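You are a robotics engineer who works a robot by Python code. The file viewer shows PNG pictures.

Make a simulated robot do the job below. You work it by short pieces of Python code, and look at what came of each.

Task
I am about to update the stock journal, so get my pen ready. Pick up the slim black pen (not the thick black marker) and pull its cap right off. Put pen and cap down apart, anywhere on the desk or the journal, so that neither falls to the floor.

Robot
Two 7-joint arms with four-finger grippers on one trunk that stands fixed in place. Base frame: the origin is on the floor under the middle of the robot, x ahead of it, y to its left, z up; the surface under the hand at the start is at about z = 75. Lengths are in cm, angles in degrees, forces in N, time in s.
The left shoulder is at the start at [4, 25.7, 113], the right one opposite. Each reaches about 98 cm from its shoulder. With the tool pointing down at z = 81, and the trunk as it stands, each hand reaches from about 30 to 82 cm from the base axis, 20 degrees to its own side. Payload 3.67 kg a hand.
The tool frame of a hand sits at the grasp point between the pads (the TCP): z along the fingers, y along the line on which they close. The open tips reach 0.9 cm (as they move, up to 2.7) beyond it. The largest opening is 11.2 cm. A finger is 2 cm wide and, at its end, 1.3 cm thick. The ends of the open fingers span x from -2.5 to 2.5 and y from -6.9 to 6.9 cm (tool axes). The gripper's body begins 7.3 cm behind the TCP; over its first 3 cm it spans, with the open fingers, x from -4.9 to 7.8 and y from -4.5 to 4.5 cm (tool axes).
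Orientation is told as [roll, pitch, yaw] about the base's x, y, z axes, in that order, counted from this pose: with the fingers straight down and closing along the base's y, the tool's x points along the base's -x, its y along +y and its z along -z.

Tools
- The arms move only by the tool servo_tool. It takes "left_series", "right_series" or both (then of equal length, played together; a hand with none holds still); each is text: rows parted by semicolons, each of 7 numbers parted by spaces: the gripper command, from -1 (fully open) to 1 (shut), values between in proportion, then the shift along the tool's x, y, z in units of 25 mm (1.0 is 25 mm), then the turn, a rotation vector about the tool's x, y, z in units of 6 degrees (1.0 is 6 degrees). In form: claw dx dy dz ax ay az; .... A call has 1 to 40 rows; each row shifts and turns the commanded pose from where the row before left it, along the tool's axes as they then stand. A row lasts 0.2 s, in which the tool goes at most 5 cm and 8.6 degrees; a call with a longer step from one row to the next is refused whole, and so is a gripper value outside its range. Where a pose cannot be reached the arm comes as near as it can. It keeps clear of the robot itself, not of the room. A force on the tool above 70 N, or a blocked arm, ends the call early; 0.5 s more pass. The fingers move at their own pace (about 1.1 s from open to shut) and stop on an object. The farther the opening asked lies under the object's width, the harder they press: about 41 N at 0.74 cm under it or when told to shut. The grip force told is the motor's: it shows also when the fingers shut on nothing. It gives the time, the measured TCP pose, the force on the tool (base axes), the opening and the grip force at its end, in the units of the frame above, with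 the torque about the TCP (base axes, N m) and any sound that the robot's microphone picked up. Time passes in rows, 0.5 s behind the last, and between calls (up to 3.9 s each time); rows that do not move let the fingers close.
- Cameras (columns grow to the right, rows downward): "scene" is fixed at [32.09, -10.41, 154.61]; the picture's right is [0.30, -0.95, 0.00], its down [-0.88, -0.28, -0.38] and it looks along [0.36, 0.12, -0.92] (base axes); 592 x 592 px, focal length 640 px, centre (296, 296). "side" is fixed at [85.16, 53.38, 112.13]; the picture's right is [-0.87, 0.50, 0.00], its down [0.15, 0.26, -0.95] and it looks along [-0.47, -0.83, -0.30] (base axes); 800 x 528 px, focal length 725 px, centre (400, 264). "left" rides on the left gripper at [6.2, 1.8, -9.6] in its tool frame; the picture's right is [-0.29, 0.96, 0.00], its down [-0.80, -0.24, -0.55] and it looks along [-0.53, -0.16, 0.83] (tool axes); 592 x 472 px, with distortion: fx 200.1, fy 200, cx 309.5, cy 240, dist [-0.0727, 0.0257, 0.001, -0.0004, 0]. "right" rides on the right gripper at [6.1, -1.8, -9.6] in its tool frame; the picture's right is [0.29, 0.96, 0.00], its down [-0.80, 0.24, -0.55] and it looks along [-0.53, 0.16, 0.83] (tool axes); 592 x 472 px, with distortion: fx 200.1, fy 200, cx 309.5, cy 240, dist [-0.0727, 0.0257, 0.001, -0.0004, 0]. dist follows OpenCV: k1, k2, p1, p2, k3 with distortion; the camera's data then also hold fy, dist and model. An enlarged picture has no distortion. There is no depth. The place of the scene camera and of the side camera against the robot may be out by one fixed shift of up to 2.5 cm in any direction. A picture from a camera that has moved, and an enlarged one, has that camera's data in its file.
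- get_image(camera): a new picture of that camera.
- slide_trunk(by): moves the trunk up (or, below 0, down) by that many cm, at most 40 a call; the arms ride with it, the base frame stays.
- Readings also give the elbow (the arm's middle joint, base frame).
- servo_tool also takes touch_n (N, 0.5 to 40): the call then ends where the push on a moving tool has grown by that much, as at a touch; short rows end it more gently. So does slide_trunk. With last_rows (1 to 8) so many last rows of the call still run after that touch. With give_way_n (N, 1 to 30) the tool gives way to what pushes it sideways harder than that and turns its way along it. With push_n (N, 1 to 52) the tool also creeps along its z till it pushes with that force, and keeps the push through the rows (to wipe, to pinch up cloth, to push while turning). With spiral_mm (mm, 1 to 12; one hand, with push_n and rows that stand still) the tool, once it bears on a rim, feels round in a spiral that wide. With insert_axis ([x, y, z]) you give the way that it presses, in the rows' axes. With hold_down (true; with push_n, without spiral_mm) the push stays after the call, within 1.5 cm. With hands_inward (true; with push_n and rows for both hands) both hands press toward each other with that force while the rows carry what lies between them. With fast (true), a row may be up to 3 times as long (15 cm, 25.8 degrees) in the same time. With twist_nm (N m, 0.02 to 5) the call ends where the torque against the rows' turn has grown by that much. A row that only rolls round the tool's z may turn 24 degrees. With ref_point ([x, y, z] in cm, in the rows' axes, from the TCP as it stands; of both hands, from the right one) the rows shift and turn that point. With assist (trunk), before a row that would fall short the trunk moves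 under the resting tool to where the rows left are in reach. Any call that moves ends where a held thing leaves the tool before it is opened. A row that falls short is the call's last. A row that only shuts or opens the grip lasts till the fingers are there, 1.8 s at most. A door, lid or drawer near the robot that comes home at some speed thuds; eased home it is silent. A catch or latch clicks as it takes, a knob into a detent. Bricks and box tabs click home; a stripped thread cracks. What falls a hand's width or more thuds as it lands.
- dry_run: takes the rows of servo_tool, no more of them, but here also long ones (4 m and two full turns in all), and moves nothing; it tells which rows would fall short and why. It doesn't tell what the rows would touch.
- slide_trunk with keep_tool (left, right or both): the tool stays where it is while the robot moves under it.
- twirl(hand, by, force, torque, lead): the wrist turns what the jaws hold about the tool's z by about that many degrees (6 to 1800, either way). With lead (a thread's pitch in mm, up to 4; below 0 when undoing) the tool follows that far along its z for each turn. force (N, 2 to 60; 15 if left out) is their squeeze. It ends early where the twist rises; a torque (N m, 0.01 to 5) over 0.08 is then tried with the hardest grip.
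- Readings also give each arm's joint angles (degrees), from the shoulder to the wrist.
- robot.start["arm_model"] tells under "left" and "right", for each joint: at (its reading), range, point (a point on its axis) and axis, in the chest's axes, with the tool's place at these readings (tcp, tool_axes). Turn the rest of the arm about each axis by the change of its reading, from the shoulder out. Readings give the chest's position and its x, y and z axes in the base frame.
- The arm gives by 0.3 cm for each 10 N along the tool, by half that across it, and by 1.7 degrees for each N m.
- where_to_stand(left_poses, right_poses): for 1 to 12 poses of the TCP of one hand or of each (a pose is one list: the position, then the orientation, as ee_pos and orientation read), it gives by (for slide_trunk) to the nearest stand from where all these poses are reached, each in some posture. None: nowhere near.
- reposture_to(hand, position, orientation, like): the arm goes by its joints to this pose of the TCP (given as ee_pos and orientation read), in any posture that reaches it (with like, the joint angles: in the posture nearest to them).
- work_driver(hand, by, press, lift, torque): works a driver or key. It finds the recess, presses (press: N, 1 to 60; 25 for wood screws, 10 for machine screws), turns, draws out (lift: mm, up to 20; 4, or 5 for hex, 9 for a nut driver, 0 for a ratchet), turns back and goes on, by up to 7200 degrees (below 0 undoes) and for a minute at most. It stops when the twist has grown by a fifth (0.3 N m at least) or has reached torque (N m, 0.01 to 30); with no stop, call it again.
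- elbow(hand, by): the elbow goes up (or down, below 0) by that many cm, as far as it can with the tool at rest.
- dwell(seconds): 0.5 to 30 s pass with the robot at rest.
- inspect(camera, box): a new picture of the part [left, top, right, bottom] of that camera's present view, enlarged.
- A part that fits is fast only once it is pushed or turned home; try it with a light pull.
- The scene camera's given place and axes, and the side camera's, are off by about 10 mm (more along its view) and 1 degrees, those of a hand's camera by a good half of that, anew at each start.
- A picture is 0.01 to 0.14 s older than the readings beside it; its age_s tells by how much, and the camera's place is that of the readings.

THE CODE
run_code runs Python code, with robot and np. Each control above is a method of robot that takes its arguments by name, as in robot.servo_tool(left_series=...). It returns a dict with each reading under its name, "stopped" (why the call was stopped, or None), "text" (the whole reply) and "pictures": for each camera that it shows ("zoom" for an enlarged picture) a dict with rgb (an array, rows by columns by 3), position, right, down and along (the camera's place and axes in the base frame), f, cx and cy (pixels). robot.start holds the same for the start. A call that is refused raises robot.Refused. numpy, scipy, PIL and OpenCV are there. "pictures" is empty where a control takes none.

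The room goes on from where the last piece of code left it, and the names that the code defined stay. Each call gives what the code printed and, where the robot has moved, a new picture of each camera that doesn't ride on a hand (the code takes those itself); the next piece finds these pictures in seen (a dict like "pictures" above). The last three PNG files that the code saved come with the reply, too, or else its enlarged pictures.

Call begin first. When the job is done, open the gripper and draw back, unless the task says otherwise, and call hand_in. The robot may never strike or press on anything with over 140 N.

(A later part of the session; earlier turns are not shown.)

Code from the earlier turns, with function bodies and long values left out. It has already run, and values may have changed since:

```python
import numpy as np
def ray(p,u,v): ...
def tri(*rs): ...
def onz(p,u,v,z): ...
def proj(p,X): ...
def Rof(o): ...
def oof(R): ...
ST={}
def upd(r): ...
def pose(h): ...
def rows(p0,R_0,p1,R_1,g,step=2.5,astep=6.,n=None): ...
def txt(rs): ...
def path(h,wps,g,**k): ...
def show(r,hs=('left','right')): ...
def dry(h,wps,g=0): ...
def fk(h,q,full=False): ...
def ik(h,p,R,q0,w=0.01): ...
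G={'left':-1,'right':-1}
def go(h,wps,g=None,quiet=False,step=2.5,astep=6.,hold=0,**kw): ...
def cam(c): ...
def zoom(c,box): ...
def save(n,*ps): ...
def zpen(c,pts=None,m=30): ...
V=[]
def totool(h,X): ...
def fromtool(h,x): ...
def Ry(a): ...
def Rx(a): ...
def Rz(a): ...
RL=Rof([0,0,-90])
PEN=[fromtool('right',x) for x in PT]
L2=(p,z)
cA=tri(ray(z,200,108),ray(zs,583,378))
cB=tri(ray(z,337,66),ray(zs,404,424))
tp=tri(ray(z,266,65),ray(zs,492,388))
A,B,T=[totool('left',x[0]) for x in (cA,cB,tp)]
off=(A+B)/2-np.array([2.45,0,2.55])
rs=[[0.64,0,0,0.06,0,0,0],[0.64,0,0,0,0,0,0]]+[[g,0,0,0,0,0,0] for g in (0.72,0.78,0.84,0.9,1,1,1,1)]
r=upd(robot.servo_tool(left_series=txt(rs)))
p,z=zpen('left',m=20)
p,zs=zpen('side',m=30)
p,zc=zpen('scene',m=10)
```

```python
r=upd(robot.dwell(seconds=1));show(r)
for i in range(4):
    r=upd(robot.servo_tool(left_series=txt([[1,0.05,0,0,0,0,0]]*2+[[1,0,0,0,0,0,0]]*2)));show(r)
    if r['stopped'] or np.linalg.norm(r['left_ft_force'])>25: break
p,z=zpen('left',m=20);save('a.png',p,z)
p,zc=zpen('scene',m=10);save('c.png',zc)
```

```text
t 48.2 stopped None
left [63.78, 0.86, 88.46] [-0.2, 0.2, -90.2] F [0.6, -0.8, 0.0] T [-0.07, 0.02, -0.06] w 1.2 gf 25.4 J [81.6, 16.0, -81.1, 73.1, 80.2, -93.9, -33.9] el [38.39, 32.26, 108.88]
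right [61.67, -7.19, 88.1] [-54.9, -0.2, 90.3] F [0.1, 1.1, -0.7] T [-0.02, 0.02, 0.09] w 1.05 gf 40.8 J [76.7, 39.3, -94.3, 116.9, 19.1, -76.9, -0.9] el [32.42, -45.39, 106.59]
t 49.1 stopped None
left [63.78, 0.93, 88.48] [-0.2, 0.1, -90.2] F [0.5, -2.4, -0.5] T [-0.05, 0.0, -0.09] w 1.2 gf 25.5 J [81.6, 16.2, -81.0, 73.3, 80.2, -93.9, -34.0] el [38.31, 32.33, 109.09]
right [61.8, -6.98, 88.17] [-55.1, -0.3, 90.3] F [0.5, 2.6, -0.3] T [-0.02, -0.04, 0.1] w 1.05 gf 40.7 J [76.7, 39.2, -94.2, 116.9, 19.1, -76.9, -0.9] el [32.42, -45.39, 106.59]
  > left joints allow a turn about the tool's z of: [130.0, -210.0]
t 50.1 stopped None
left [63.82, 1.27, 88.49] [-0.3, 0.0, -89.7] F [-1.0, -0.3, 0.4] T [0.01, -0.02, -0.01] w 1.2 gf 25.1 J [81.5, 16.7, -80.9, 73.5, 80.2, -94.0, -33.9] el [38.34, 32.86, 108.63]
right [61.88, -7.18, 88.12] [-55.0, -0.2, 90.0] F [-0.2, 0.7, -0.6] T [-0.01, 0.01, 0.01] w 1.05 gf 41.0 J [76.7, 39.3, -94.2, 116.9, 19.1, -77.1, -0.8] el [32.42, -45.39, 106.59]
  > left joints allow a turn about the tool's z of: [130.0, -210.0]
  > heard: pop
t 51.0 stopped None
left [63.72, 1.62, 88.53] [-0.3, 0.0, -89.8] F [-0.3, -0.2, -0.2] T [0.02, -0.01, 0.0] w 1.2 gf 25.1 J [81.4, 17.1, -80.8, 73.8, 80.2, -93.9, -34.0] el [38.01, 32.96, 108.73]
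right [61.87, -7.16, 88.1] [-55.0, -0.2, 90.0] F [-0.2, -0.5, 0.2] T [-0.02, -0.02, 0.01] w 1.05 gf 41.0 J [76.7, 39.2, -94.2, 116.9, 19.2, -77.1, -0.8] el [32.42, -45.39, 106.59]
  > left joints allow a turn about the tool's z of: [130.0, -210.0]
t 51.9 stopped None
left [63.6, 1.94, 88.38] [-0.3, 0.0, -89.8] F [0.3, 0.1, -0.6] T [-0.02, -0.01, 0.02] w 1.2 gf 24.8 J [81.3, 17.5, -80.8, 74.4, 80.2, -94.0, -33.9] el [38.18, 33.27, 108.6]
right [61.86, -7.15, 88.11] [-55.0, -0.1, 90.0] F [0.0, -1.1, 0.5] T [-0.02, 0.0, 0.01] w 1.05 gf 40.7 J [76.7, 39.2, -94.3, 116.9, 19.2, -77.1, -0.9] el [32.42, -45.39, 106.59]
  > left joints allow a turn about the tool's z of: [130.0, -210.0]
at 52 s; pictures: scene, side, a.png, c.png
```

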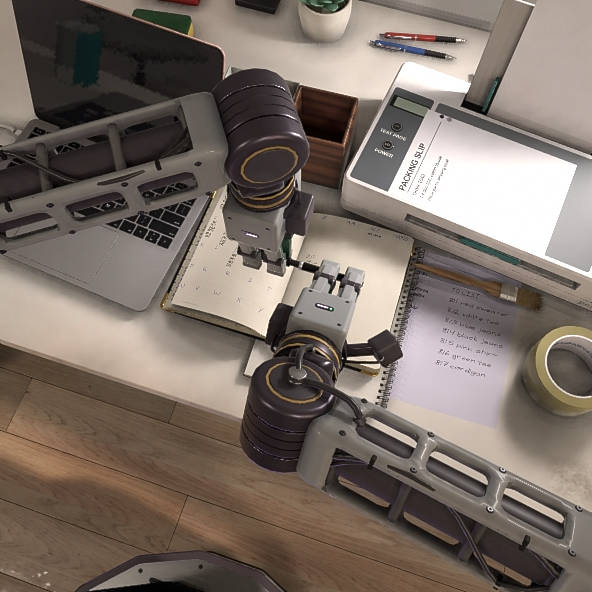

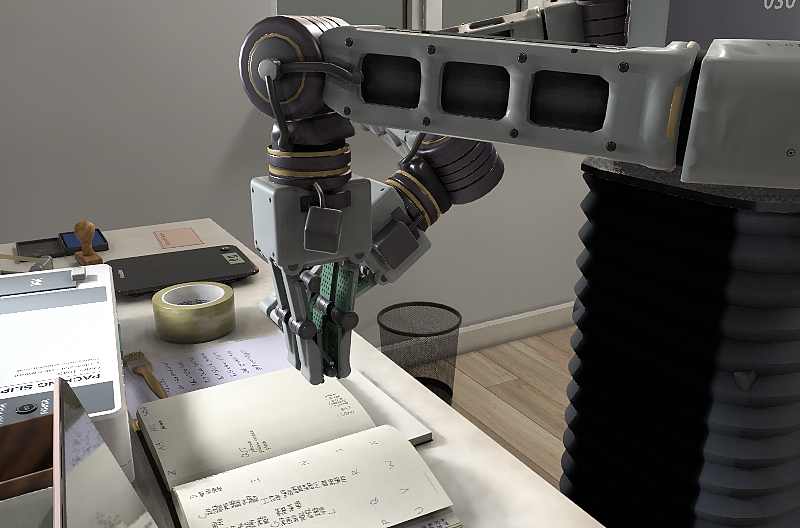

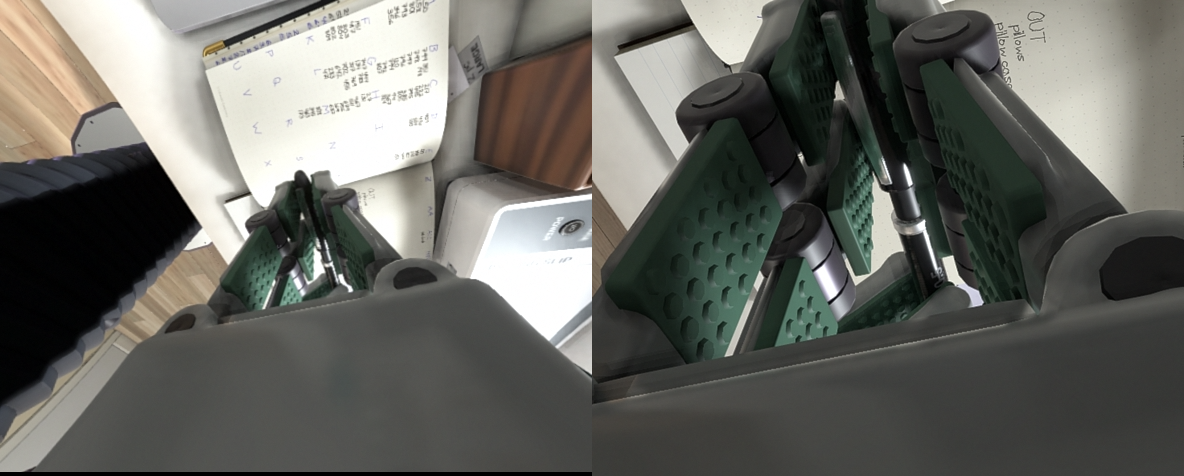

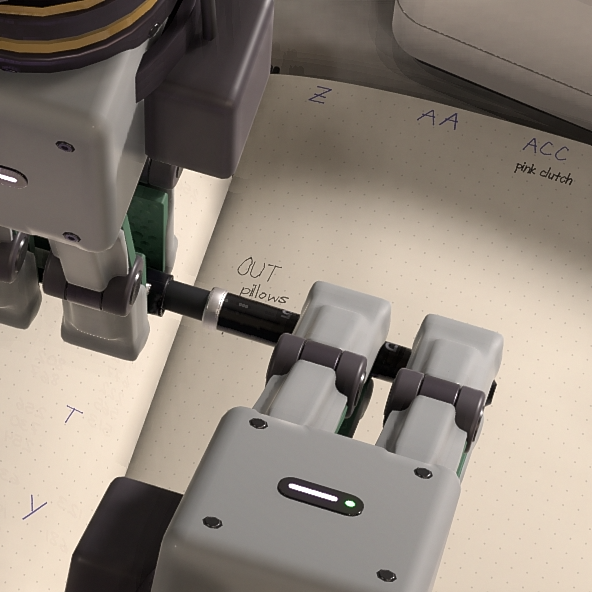

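```python
r=upd(robot.servo_tool(left_series=txt([[1,0.16,0,0,0,0,0]]*20+[[1,0,0,0,0,0,0]]*2),touch_n=8));show(r)
CAP=[fromtool('left',[3.1,0,1.8]),fromtool('left',[-3,0,1.8])]
p,z=zpen('left',pts=CAP+PEN[1:2],m=25);save('a.png',p,z)
p,zs=zpen('side',pts=CAP+PEN,m=30);save('b.png',zs)
p,zc=zpen('scene',pts=CAP+PEN,m=10);save('c.png',zc)
```

```text
t 56.5 stopped None
left [63.62, 9.84, 88.43] [-0.3, 0.0, -89.8] F [-0.7, 0.5, 0.4] T [-0.01, 0.0, 0.04] w 1.2 gf 24.6 J [81.9, 28.2, -81.0, 81.3, 82.1, -93.9, -37.5] el [36.3, 39.57, 108.57]
right [61.8, -7.14, 88.09] [-55.0, -0.1, 90.0] F [0.6, -0.4, -0.2] T [-0.01, 0.01, -0.05] w 1.05 gf 41.4 J [77.2, 39.3, -93.8, 117.1, 19.9, -77.4, -1.2] el [32.3, -45.28, 106.16]
  > left joints allow a turn about the tool's z of: [130.0, -210.0]
at 57 s; pictures: scene, side, a.png, b.png, c.png
```

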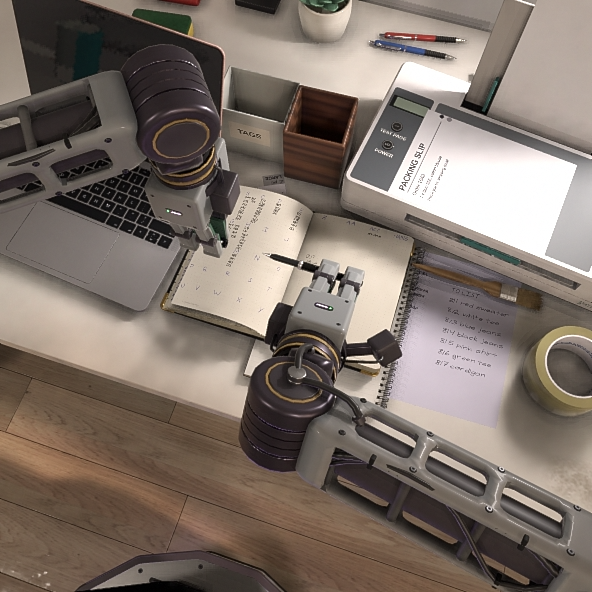

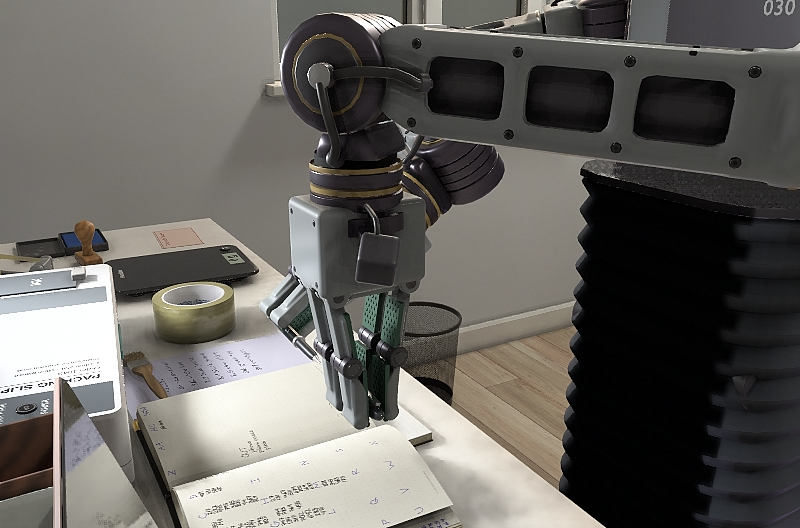

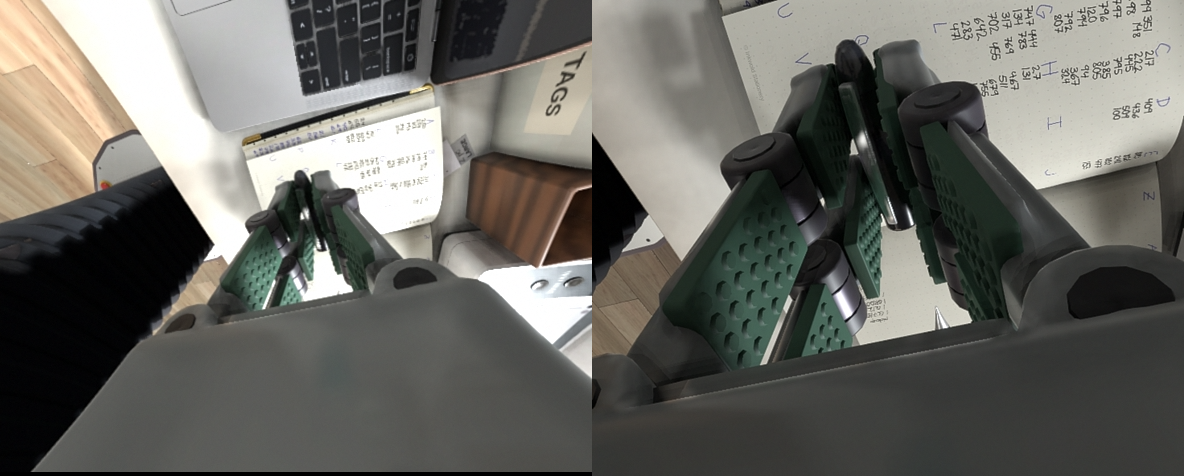

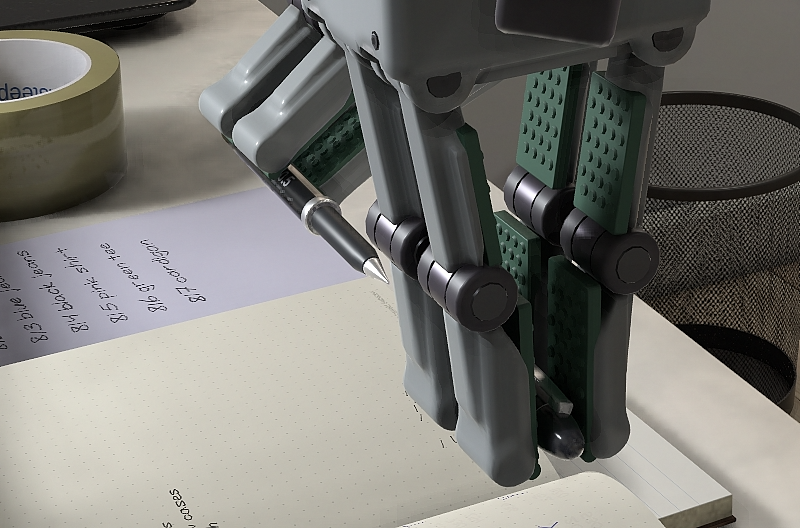

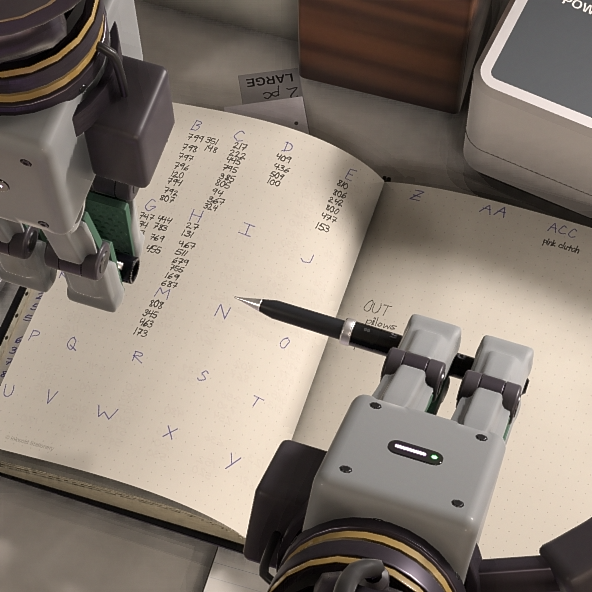

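```python
F={'Z':[(113,358),(123,388),(97,364)],'AA1':[(67,305),(86,325),(50,312)],'plush':[(297,316),(283,345),(283,322)],'J':[(254,409),(249,434),(240,414)],'T':[(423,370),(403,392),(413,374)],'Y':[(497,355),(471,376),None],'N':[(306,440),(343,462),(348,446)],'S':[(433,422),(409,443),(423,427)],'1':[(472,250),(458,262),(477,247)]}
for k,uv in F.items():
    print(k,tri(*[ray(V[i][1],*u) for i,u in enumerate(uv) if u]))
go('left',[([61,14,92],RL),([58,24,96],RL)],step=1.5,hold=1)
dry('right',[([62,-6,89],Rof([0,0,60])),([63,-2.6,86],Rof([0,0,0])),([63,-2.6,80],Rof([0,0,0]))],1)
```

```text
Z (array([75.99, -1.96, 77.62]), [0.09, 0.05, 0.05])
AA1 (array([75.86, -5.48, 78.31]), [0.09, 0.21, 0.12])
plush (array([67.62, -1.55, 77.29]), [0.02, 0.06, 0.05])
J (array([70.6 ,  1.8 , 78.73]), [0.13, 0.1, 0.09])
T (array([62.9 ,  1.68, 78.79]), [0.11, 0.15, 0.1])
Y (array([59.83,  1.69, 79.  ]), [0.11, 0.11])
N (array([66.49,  0.33, 83.28]), [1.05, 1.02, 0.74])
S (array([63.07,  4.13, 79.51]), [0.14, 0.12, 0.11])
1 (array([59.76, -3.24, 78.17]), [0.16, 0.1, 0.18])
t 58.8 stopped stopped in row 10 (left hand): the held thing left the tool; the commanded pose is now the measured one
left [60.05, 17.86, 93.39] [-0.1, 0.0, -90.1] F [-0.3, -0.6, 0.5] T [-0.01, 0.02, 0.02] w 0.0 gf 33.2 J [82.2, 41.8, -76.8, 94.0, 84.6, -98.1, -39.0] el [32.0, 46.7, 110.22]
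  > left joints allow a turn about the tool's z of: [130.0, -210.0]
  > stopped in row 10 (left hand): the held thing left the tool; the commanded pose is now the measured one
every row is in reach
at 59 s; pictures: scene, side
```

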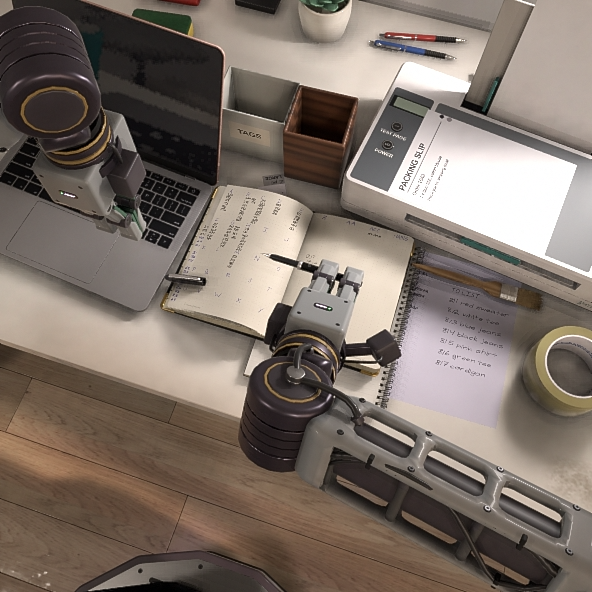

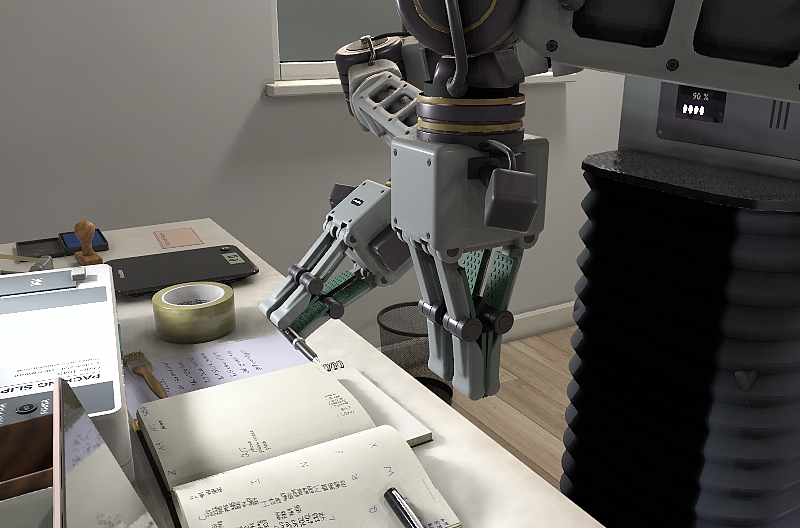

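```python
print(ST.get('heard'),[k for k in ST.keys()])
zc0=zoom('scene',[140,235,230,325]);
r=upd(robot.dwell(seconds=2));show(r)
zc=zoom('scene',[140,235,230,325]);save('c.png',zc0,zc)
zs=zoom('side',[340,440,480,528]);save('b.png',zs)
p,z=zpen('left',pts=[np.array([61,9,79]),np.array([60,15,78])],m=50);save('a.png',p,z)
```

```text
pop ['stopped', 'time_s', 'left_ee_pos', 'left_orientation', 'left_ft_force', 'left_wrist_torque', 'left_gripper_width', 'left_finger_force', 'left_joint angles', 'left_elbow', 'right_ee_pos', 'right_orientation', 'right_ft_force', 'right_wrist_torque', 'right_gripper_width', 'right_finger_force', 'right_joint angles', 'right_elbow', 'trunk travel left (down, up)', 'chest position', 'chest axes', 'arm_model', 'left_mean force', 'right_mean force', "right joints allow a turn about the tool's z of", 'stopped in row 19 (right hand)', "left joints allow a turn about the tool's z of", 'heard', 'stopped in row 10 (left hand)']
t 60.8 stopped None
left [60.0, 17.88, 93.43] [0.0, -0.1, -90.1] F [-1.4, 0.7, 0.2] T [0.0, 0.0, 0.0] w 0.0 gf 33.5 J [82.2, 41.8, -76.8, 94.1, 84.6, -98.1, -38.9] el [32.0, 46.7, 110.22]
right [61.96, -6.94, 88.13] [-55.0, -0.1, 90.0] F [0.9, -0.2, -0.8] T [0.02, 0.03, 0.0] w 1.05 gf 40.9 J [76.5, 39.0, -94.4, 116.6, 18.9, -77.0, -0.7] el [32.42, -45.31, 106.32]
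at 61 s; pictures: scene, side, c.png, b.png, a.png
```

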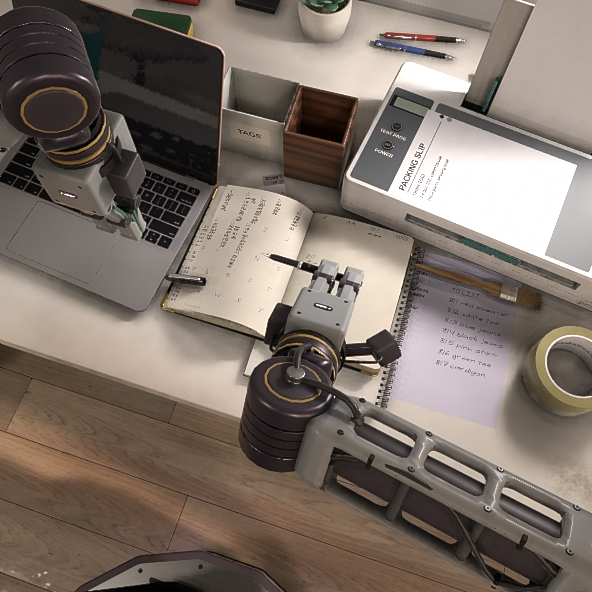

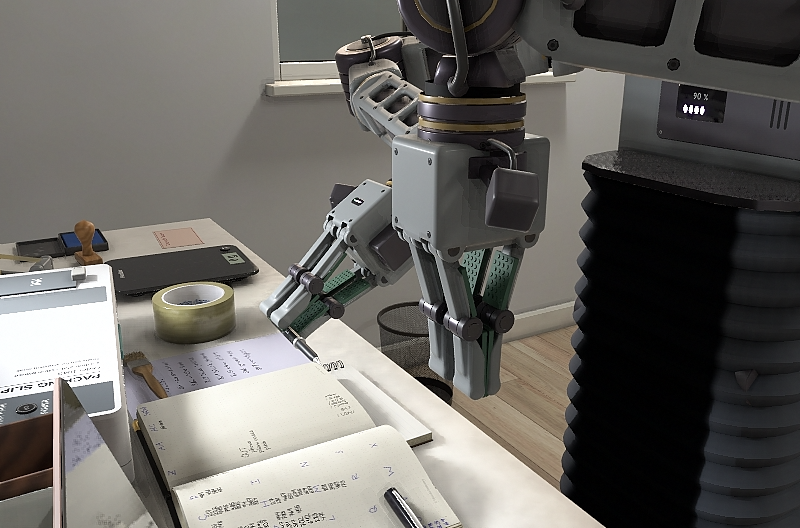

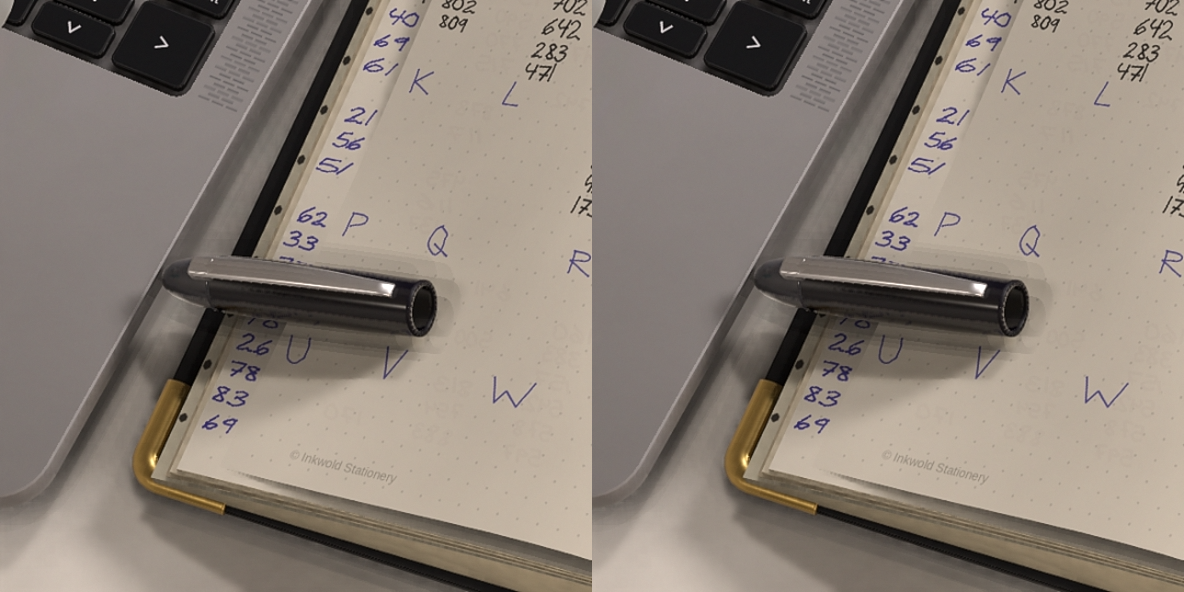

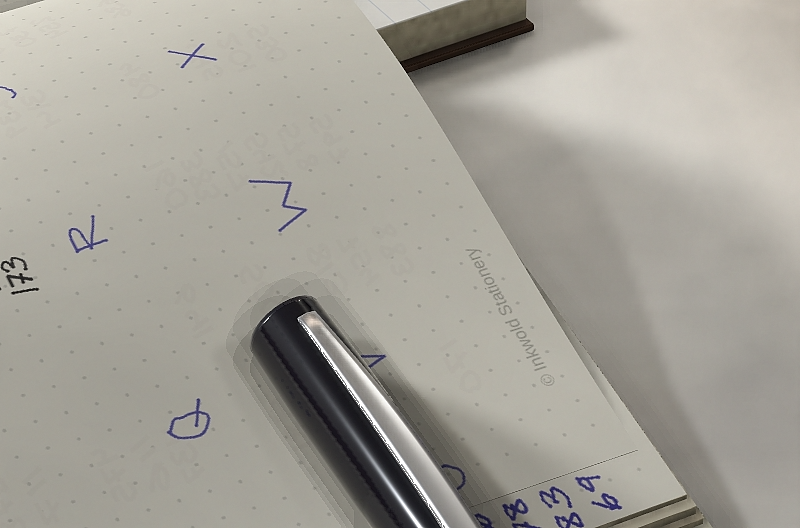

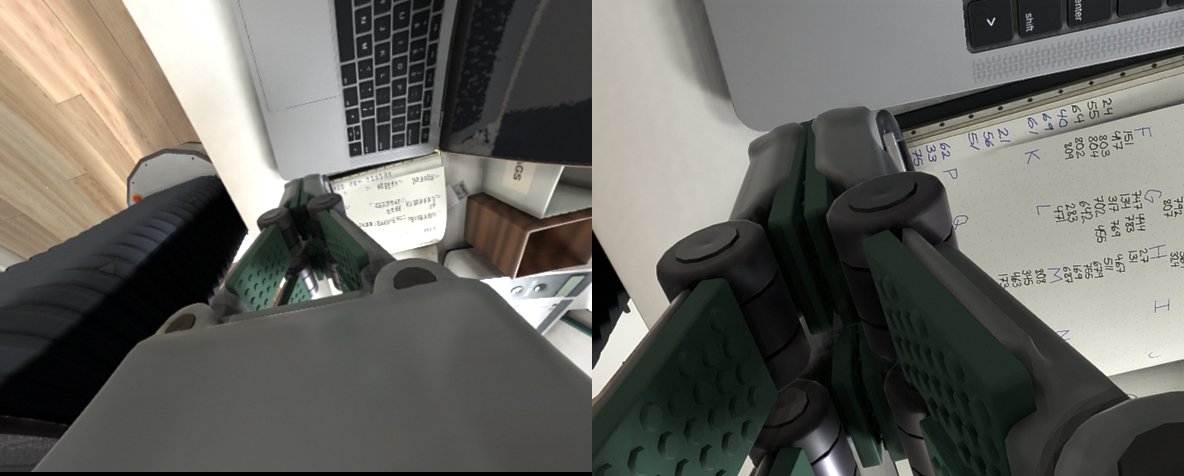

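```python
p=cam('right');z=zoom('right',[240,150,400,310]);save('a.png',p,z)
go('right',[([62,-5,85],Rof([0,0,70]))],step=1,astep=4,hold=1)
p=cam('right');z=zoom('right',[240,150,400,310]);save('b.png',p,z)
if ST['right_gripper_width']>0.8:
    go('right',[([63,-1.4,84],Rof([0,0,0.6]))],step=1,astep=4,hold=2)
    p=cam('right');z=zoom('right',[200,130,420,350]);save('c.png',p,z)
```

```text
t 64.3 stopped None
right [61.83, -5.08, 84.76] [0.0, 0.2, 69.8] F [-0.1, 0.2, 0.3] T [-0.01, 0.02, 0.01] w 1.05 gf 40.3 J [75.0, 23.2, -78.0, 81.4, 75.2, -93.7, -13.5] el [36.37, -36.85, 105.8]
  > right joints allow a turn about the tool's z of: [190.0, -150.0]
t 68.4 stopped None
right [63.03, -1.21, 84.16] [0.2, -0.1, 1.2] F [-0.6, 0.2, -0.2] T [0.01, 0.01, -0.04] w 1.05 gf 41.1 J [73.1, 16.5, -75.0, 75.2, 71.4, -94.8, 54.6] el [37.11, -32.82, 104.19]
  > right joints allow a turn about the tool's z of: [120.0, -220.0]
at 68 s; pictures: scene, side, a.png, b.png, c.png
```

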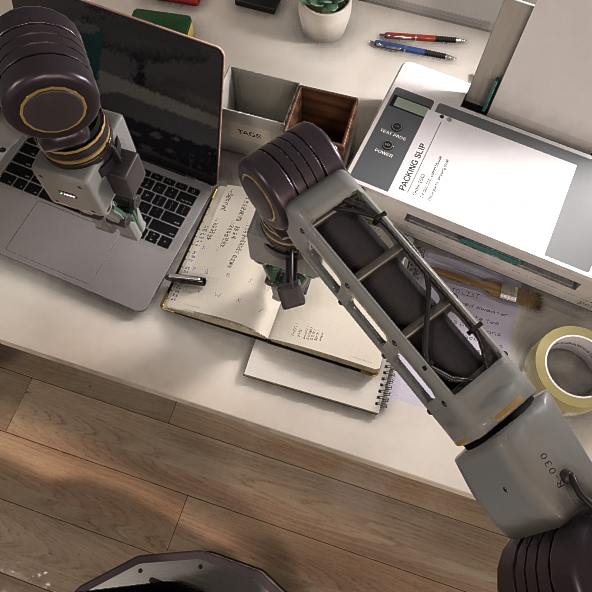

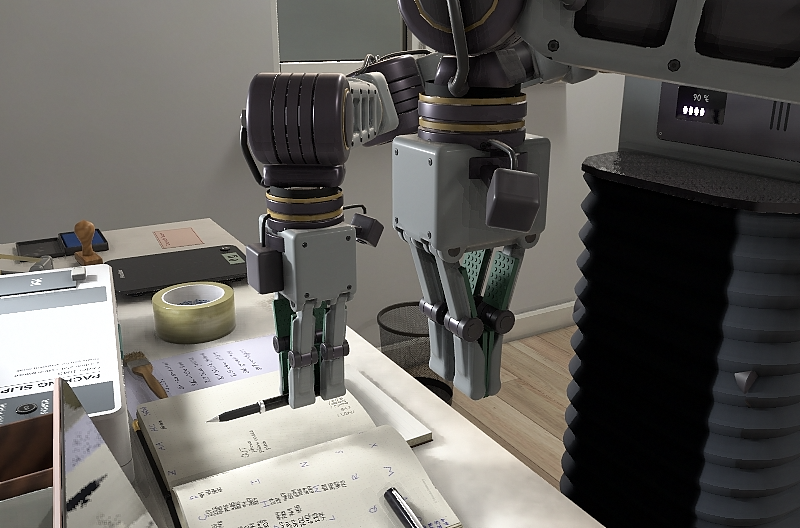

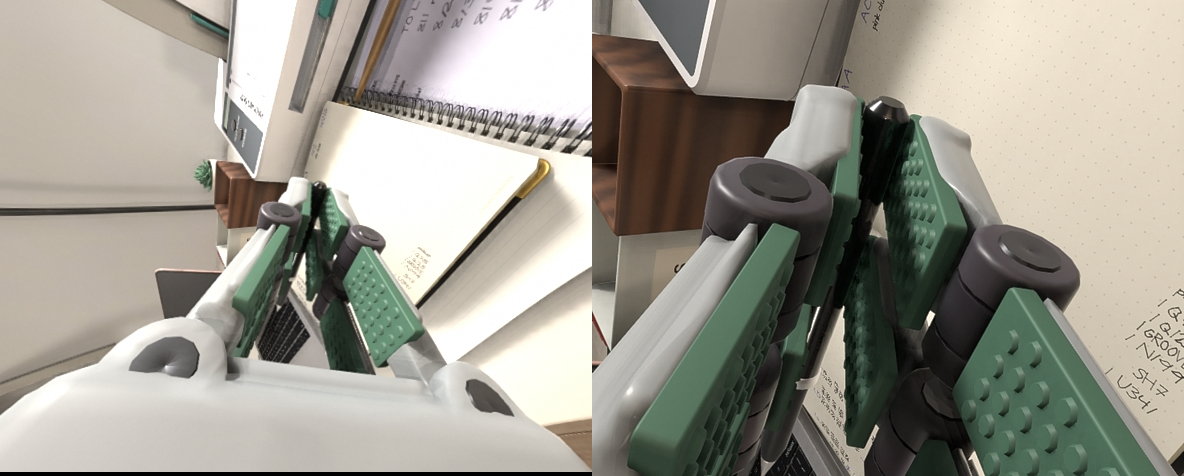

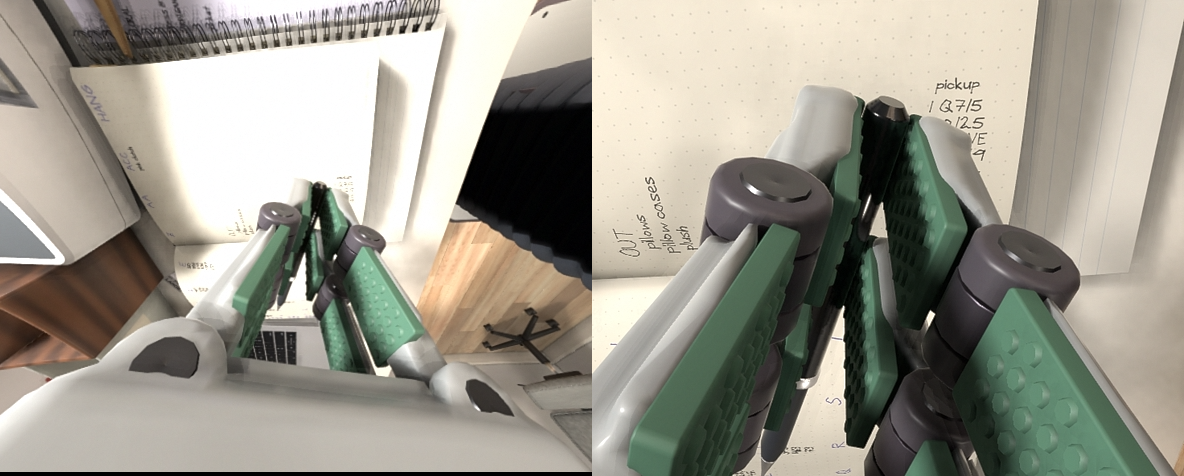

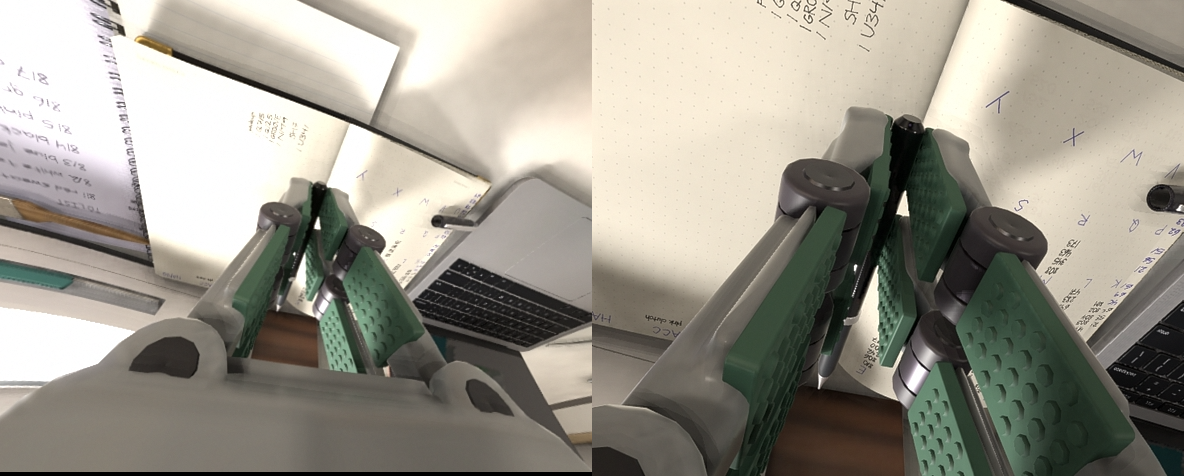

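```python
C0=zoom('right',[400,170,510,280])
go('right',[([63.2,-1.4,82],Rof([0,0,0.6]))],step=0.7,hold=2,touch_n=3)
r=go('right',[([63.2,-1.4,79.5],Rof([0,0,0.6]))],step=0.1,touch_n=2.5)
C1=zoom('right',[420,170,550,300]);save('c.png',C0,C1)
p=cam('right');z=zoom('right',[200,130,420,350]);save('a.png',p,z)
zs=zoom('side',[180,370,380,502]);save('b.png',zs)
```

```text
t 70.1 stopped None
right [63.09, -1.49, 82.08] [0.0, -0.1, 0.1] F [0.4, 0.3, -0.1] T [0.0, 0.01, -0.02] w 1.05 gf 41.0 J [71.6, 16.3, -75.5, 74.2, 70.3, -93.4, 54.8] el [36.81, -32.33, 103.52]
  > right joints allow a turn about the tool's z of: [120.0, -220.0]
t 74.7 stopped stopped in row 20 (right hand): the force on the tool changed by as much as was asked; the commanded pose now lies on the row's line, as far along as the tool got
right [63.17, -1.47, 80.43] [0.0, 0.0, 0.7] F [0.1, 0.0, 0.2] T [0.0, -0.02, 0.0] w 1.05 gf 41.0 J [70.4, 16.0, -75.9, 73.1, 69.3, -92.1, 53.6] el [37.03, -32.21, 102.58]
  > right joints allow a turn about the tool's z of: [120.0, -220.0]
  > stopped in row 20 (right hand): the force on the tool changed by as much as was asked; the commanded pose now lies on the row's line, as far along as the tool got
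at 75 s; pictures: scene, side, c.png, a.png, b.png
```

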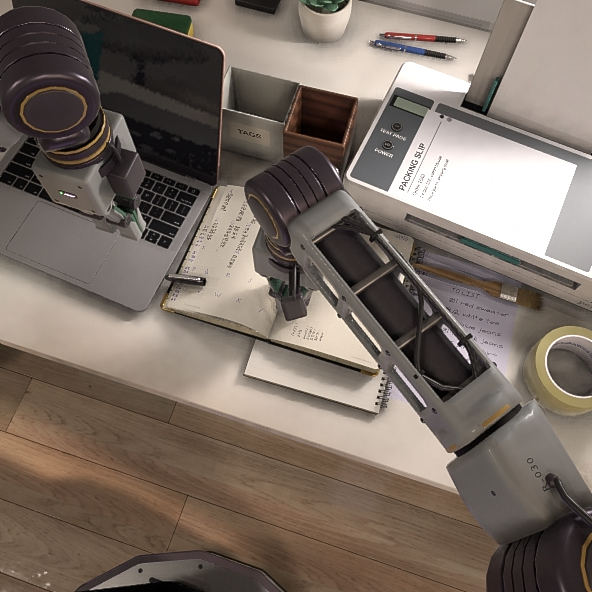

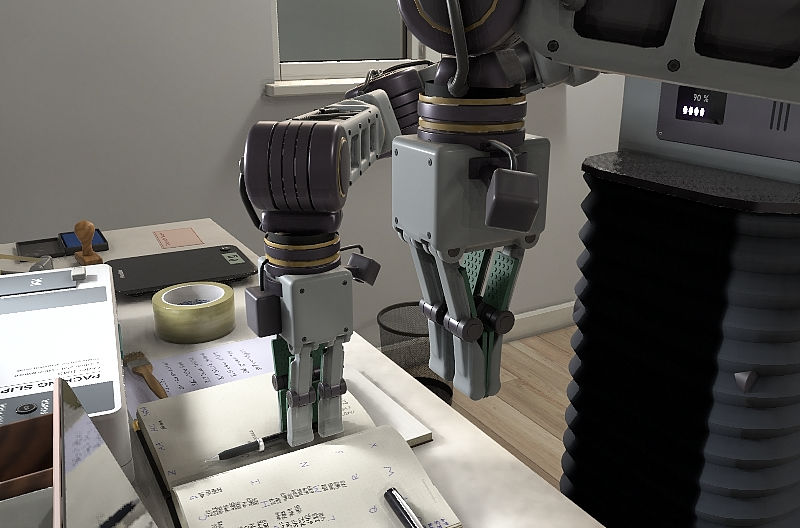

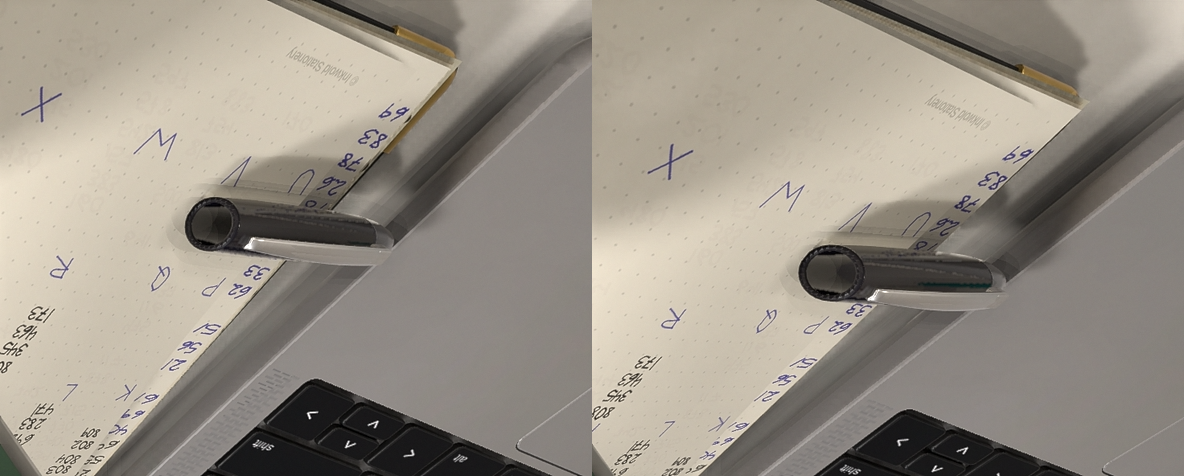

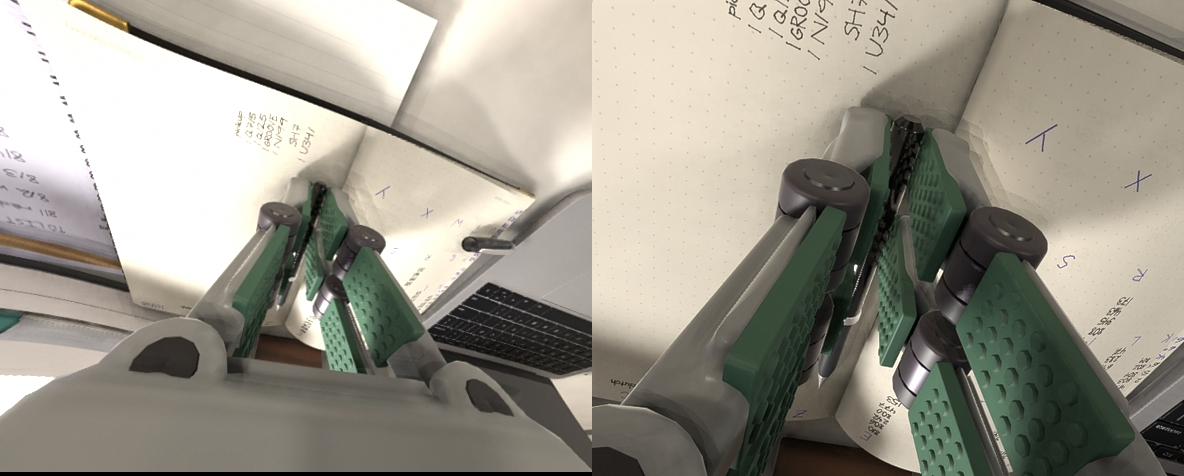

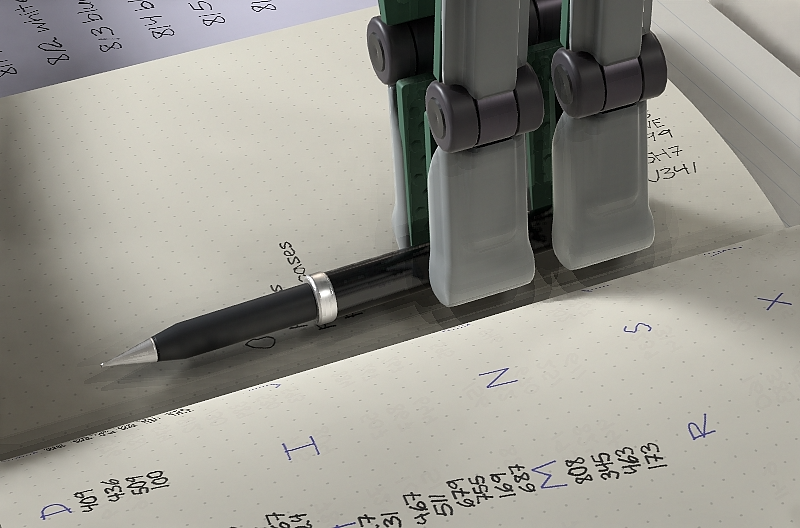

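```python
rs=[[1,0,0.02,-0.03,0,0,0],[0.85,0,0,0,0,0,0],[0.78,0,0,0,0,0,0],[0.72,0,0,0,0,0,0],[0.66,0,0,0,0,0,0],[0.62,0,0,-0.02,0,0,0]]+[[0.62,0,0,0,0,0,0]]*4
G['right']=0.62
r=upd(robot.servo_tool(right_series=txt(rs)));show(r,('right',))
zs=zoom('side',[180,370,380,502]);save('b.png',zs)
P,R=pose('right')
go('right',[(P+[0,0,2],R)],step=0.3,quiet=True)
go('right',[(P+[0,0,8],R)],step=1.2,hold=2)
p=cam('right');z=zoom('right',[200,100,420,320]);save('a.png',p,z)
zs=zoom('side',[180,370,380,502]);save('c.png',zs)
```

```text
t 76.9 stopped None
right [63.15, -1.42, 80.43] [0.1, 0.0, 0.9] F [1.1, 0.4, 0.9] T [0.0, -0.04, 0.02] w 2.11 gf 0.0 J [70.3, 16.1, -75.8, 73.3, 69.4, -92.1, 53.5] el [37.01, -32.61, 102.42]
  > right joints allow a turn about the tool's z of: [120.0, -220.0]
t 80.4 stopped None
right [63.35, -1.37, 88.44] [0.2, 0.1, 0.9] F [0.4, -0.1, -0.4] T [0.01, 0.01, 0.03] w 2.14 gf 0.0 J [75.0, 15.8, -71.7, 75.0, 72.1, -99.2, 54.5] el [37.71, -32.08, 105.2]
  > right joints allow a turn about the tool's z of: [120.0, -220.0]
at 80 s; pictures: scene, side, b.png, a.png, c.png
```

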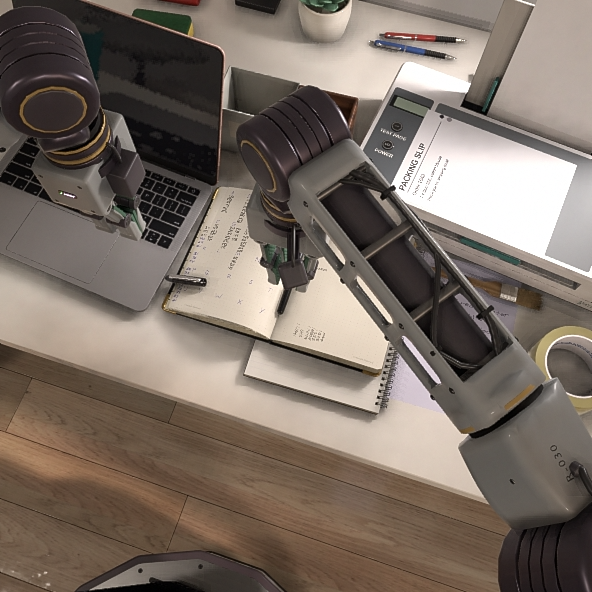

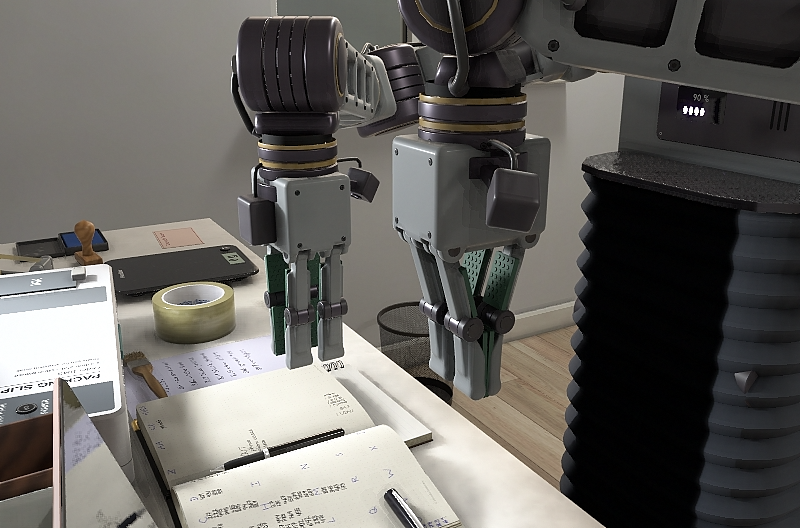

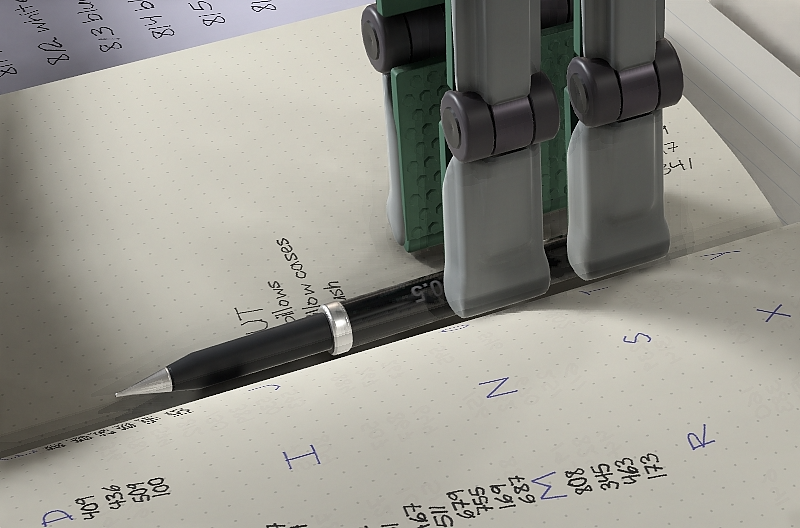

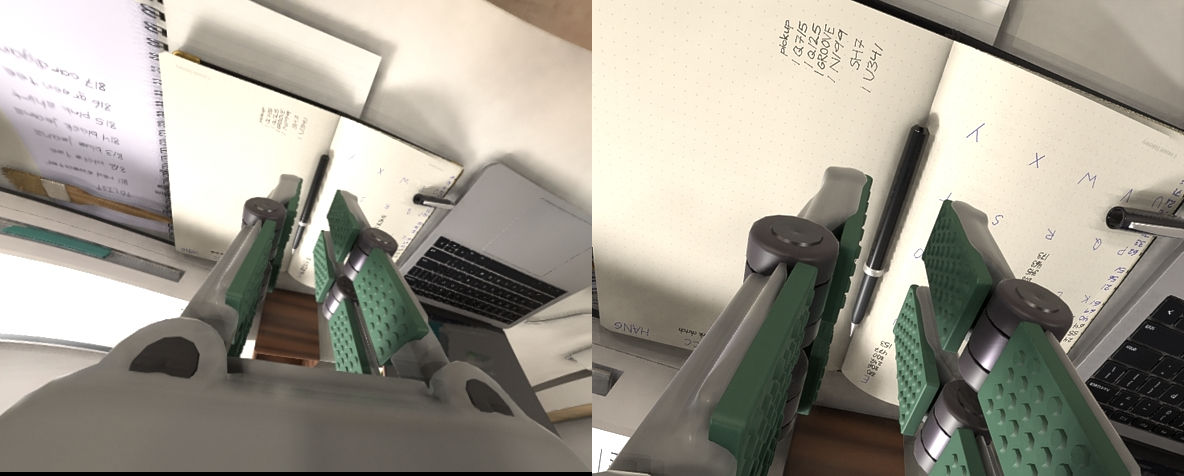

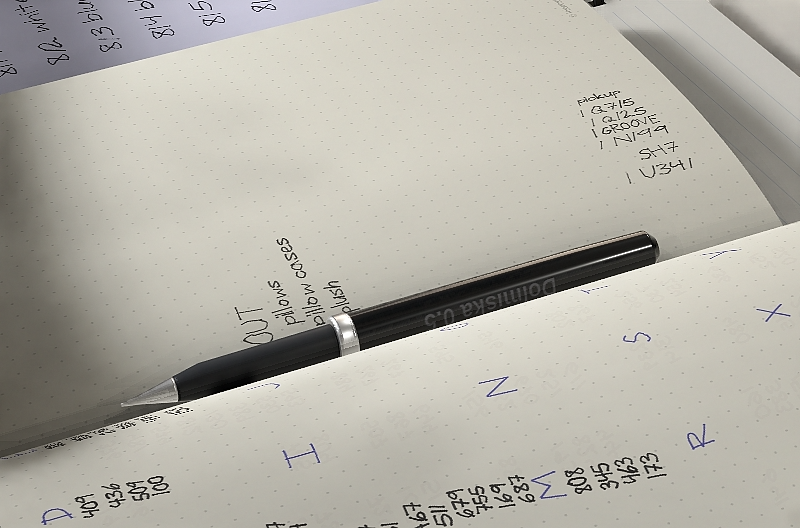

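```python
pl=robot.start['pictures']['left'];print('bottle base',onz(pl,535,130,75))
go('left',[([55,21,100],RL),([45,28,102],Rof([0,0,-45]))],g=-1,step=2,hold=1)
print(dry('right',[([60,3,90],Rof([0,0,95])),([61,11,88],Rof([0,0,100])),([61,11,80],Rof([0,0,100]))],0.3)['stopped'])
go('right',[([60,3,90],Rof([0,0,95]))],g=0.1,step=1.5,astep=6,hold=2)
CAP=[np.array([61.3,9.3,79.3]),np.array([60,15,77.5])]
p,z=zpen('right',pts=CAP,m=30);W0=z;save('a.png',p,z)
go('right',[([60,13,88],Rof([0,0,100]))],step=1.5,astep=6,hold=2)
p,z=zpen('right',pts=CAP,m=30);W1=z;save('b.png',p,z)
```

```text
bottle base [57.23 56.18 75.  ]
t 84.2 stopped None
left [45.03, 27.88, 102.12] [0.1, 0.0, -45.0] F [0.8, 0.3, 0.1] T [-0.01, -0.01, -0.02] w 11.14 gf 0.0 J [83.7, 68.3, -66.8, 122.7, 97.2, -105.7, 9.7] el [19.77, 57.19, 113.32]
  > left joints allow a turn about the tool's z of: [180.0, -160.0]
every row is in reach
None
t 88.0 stopped None
right [60.04, 3.1, 89.92] [0.1, 0.4, 94.9] F [-0.3, -0.1, -0.4] T [-0.01, 0.02, 0.0] w 5.0 gf 0.0 J [79.4, 13.5, -77.7, 78.0, 77.4, -97.5, -32.3] el [38.34, -30.75, 108.22]
  > right joints allow a turn about the tool's z of: [210.0, -140.0]
t 90.0 stopped None
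right [60.01, 12.9, 88.17] [-0.2, 0.0, 99.5] F [-0.1, 0.5, 1.1] T [0.0, -0.01, 0.01] w 5.0 gf 0.2 J [80.0, -1.5, -78.6, 63.3, 75.4, -95.4, -36.4] el [38.58, -21.67, 107.62]
  > right joints allow a turn about the tool's z of: [210.0, -130.0]
at 90 s; pictures: scene, side, a.png, b.png
```

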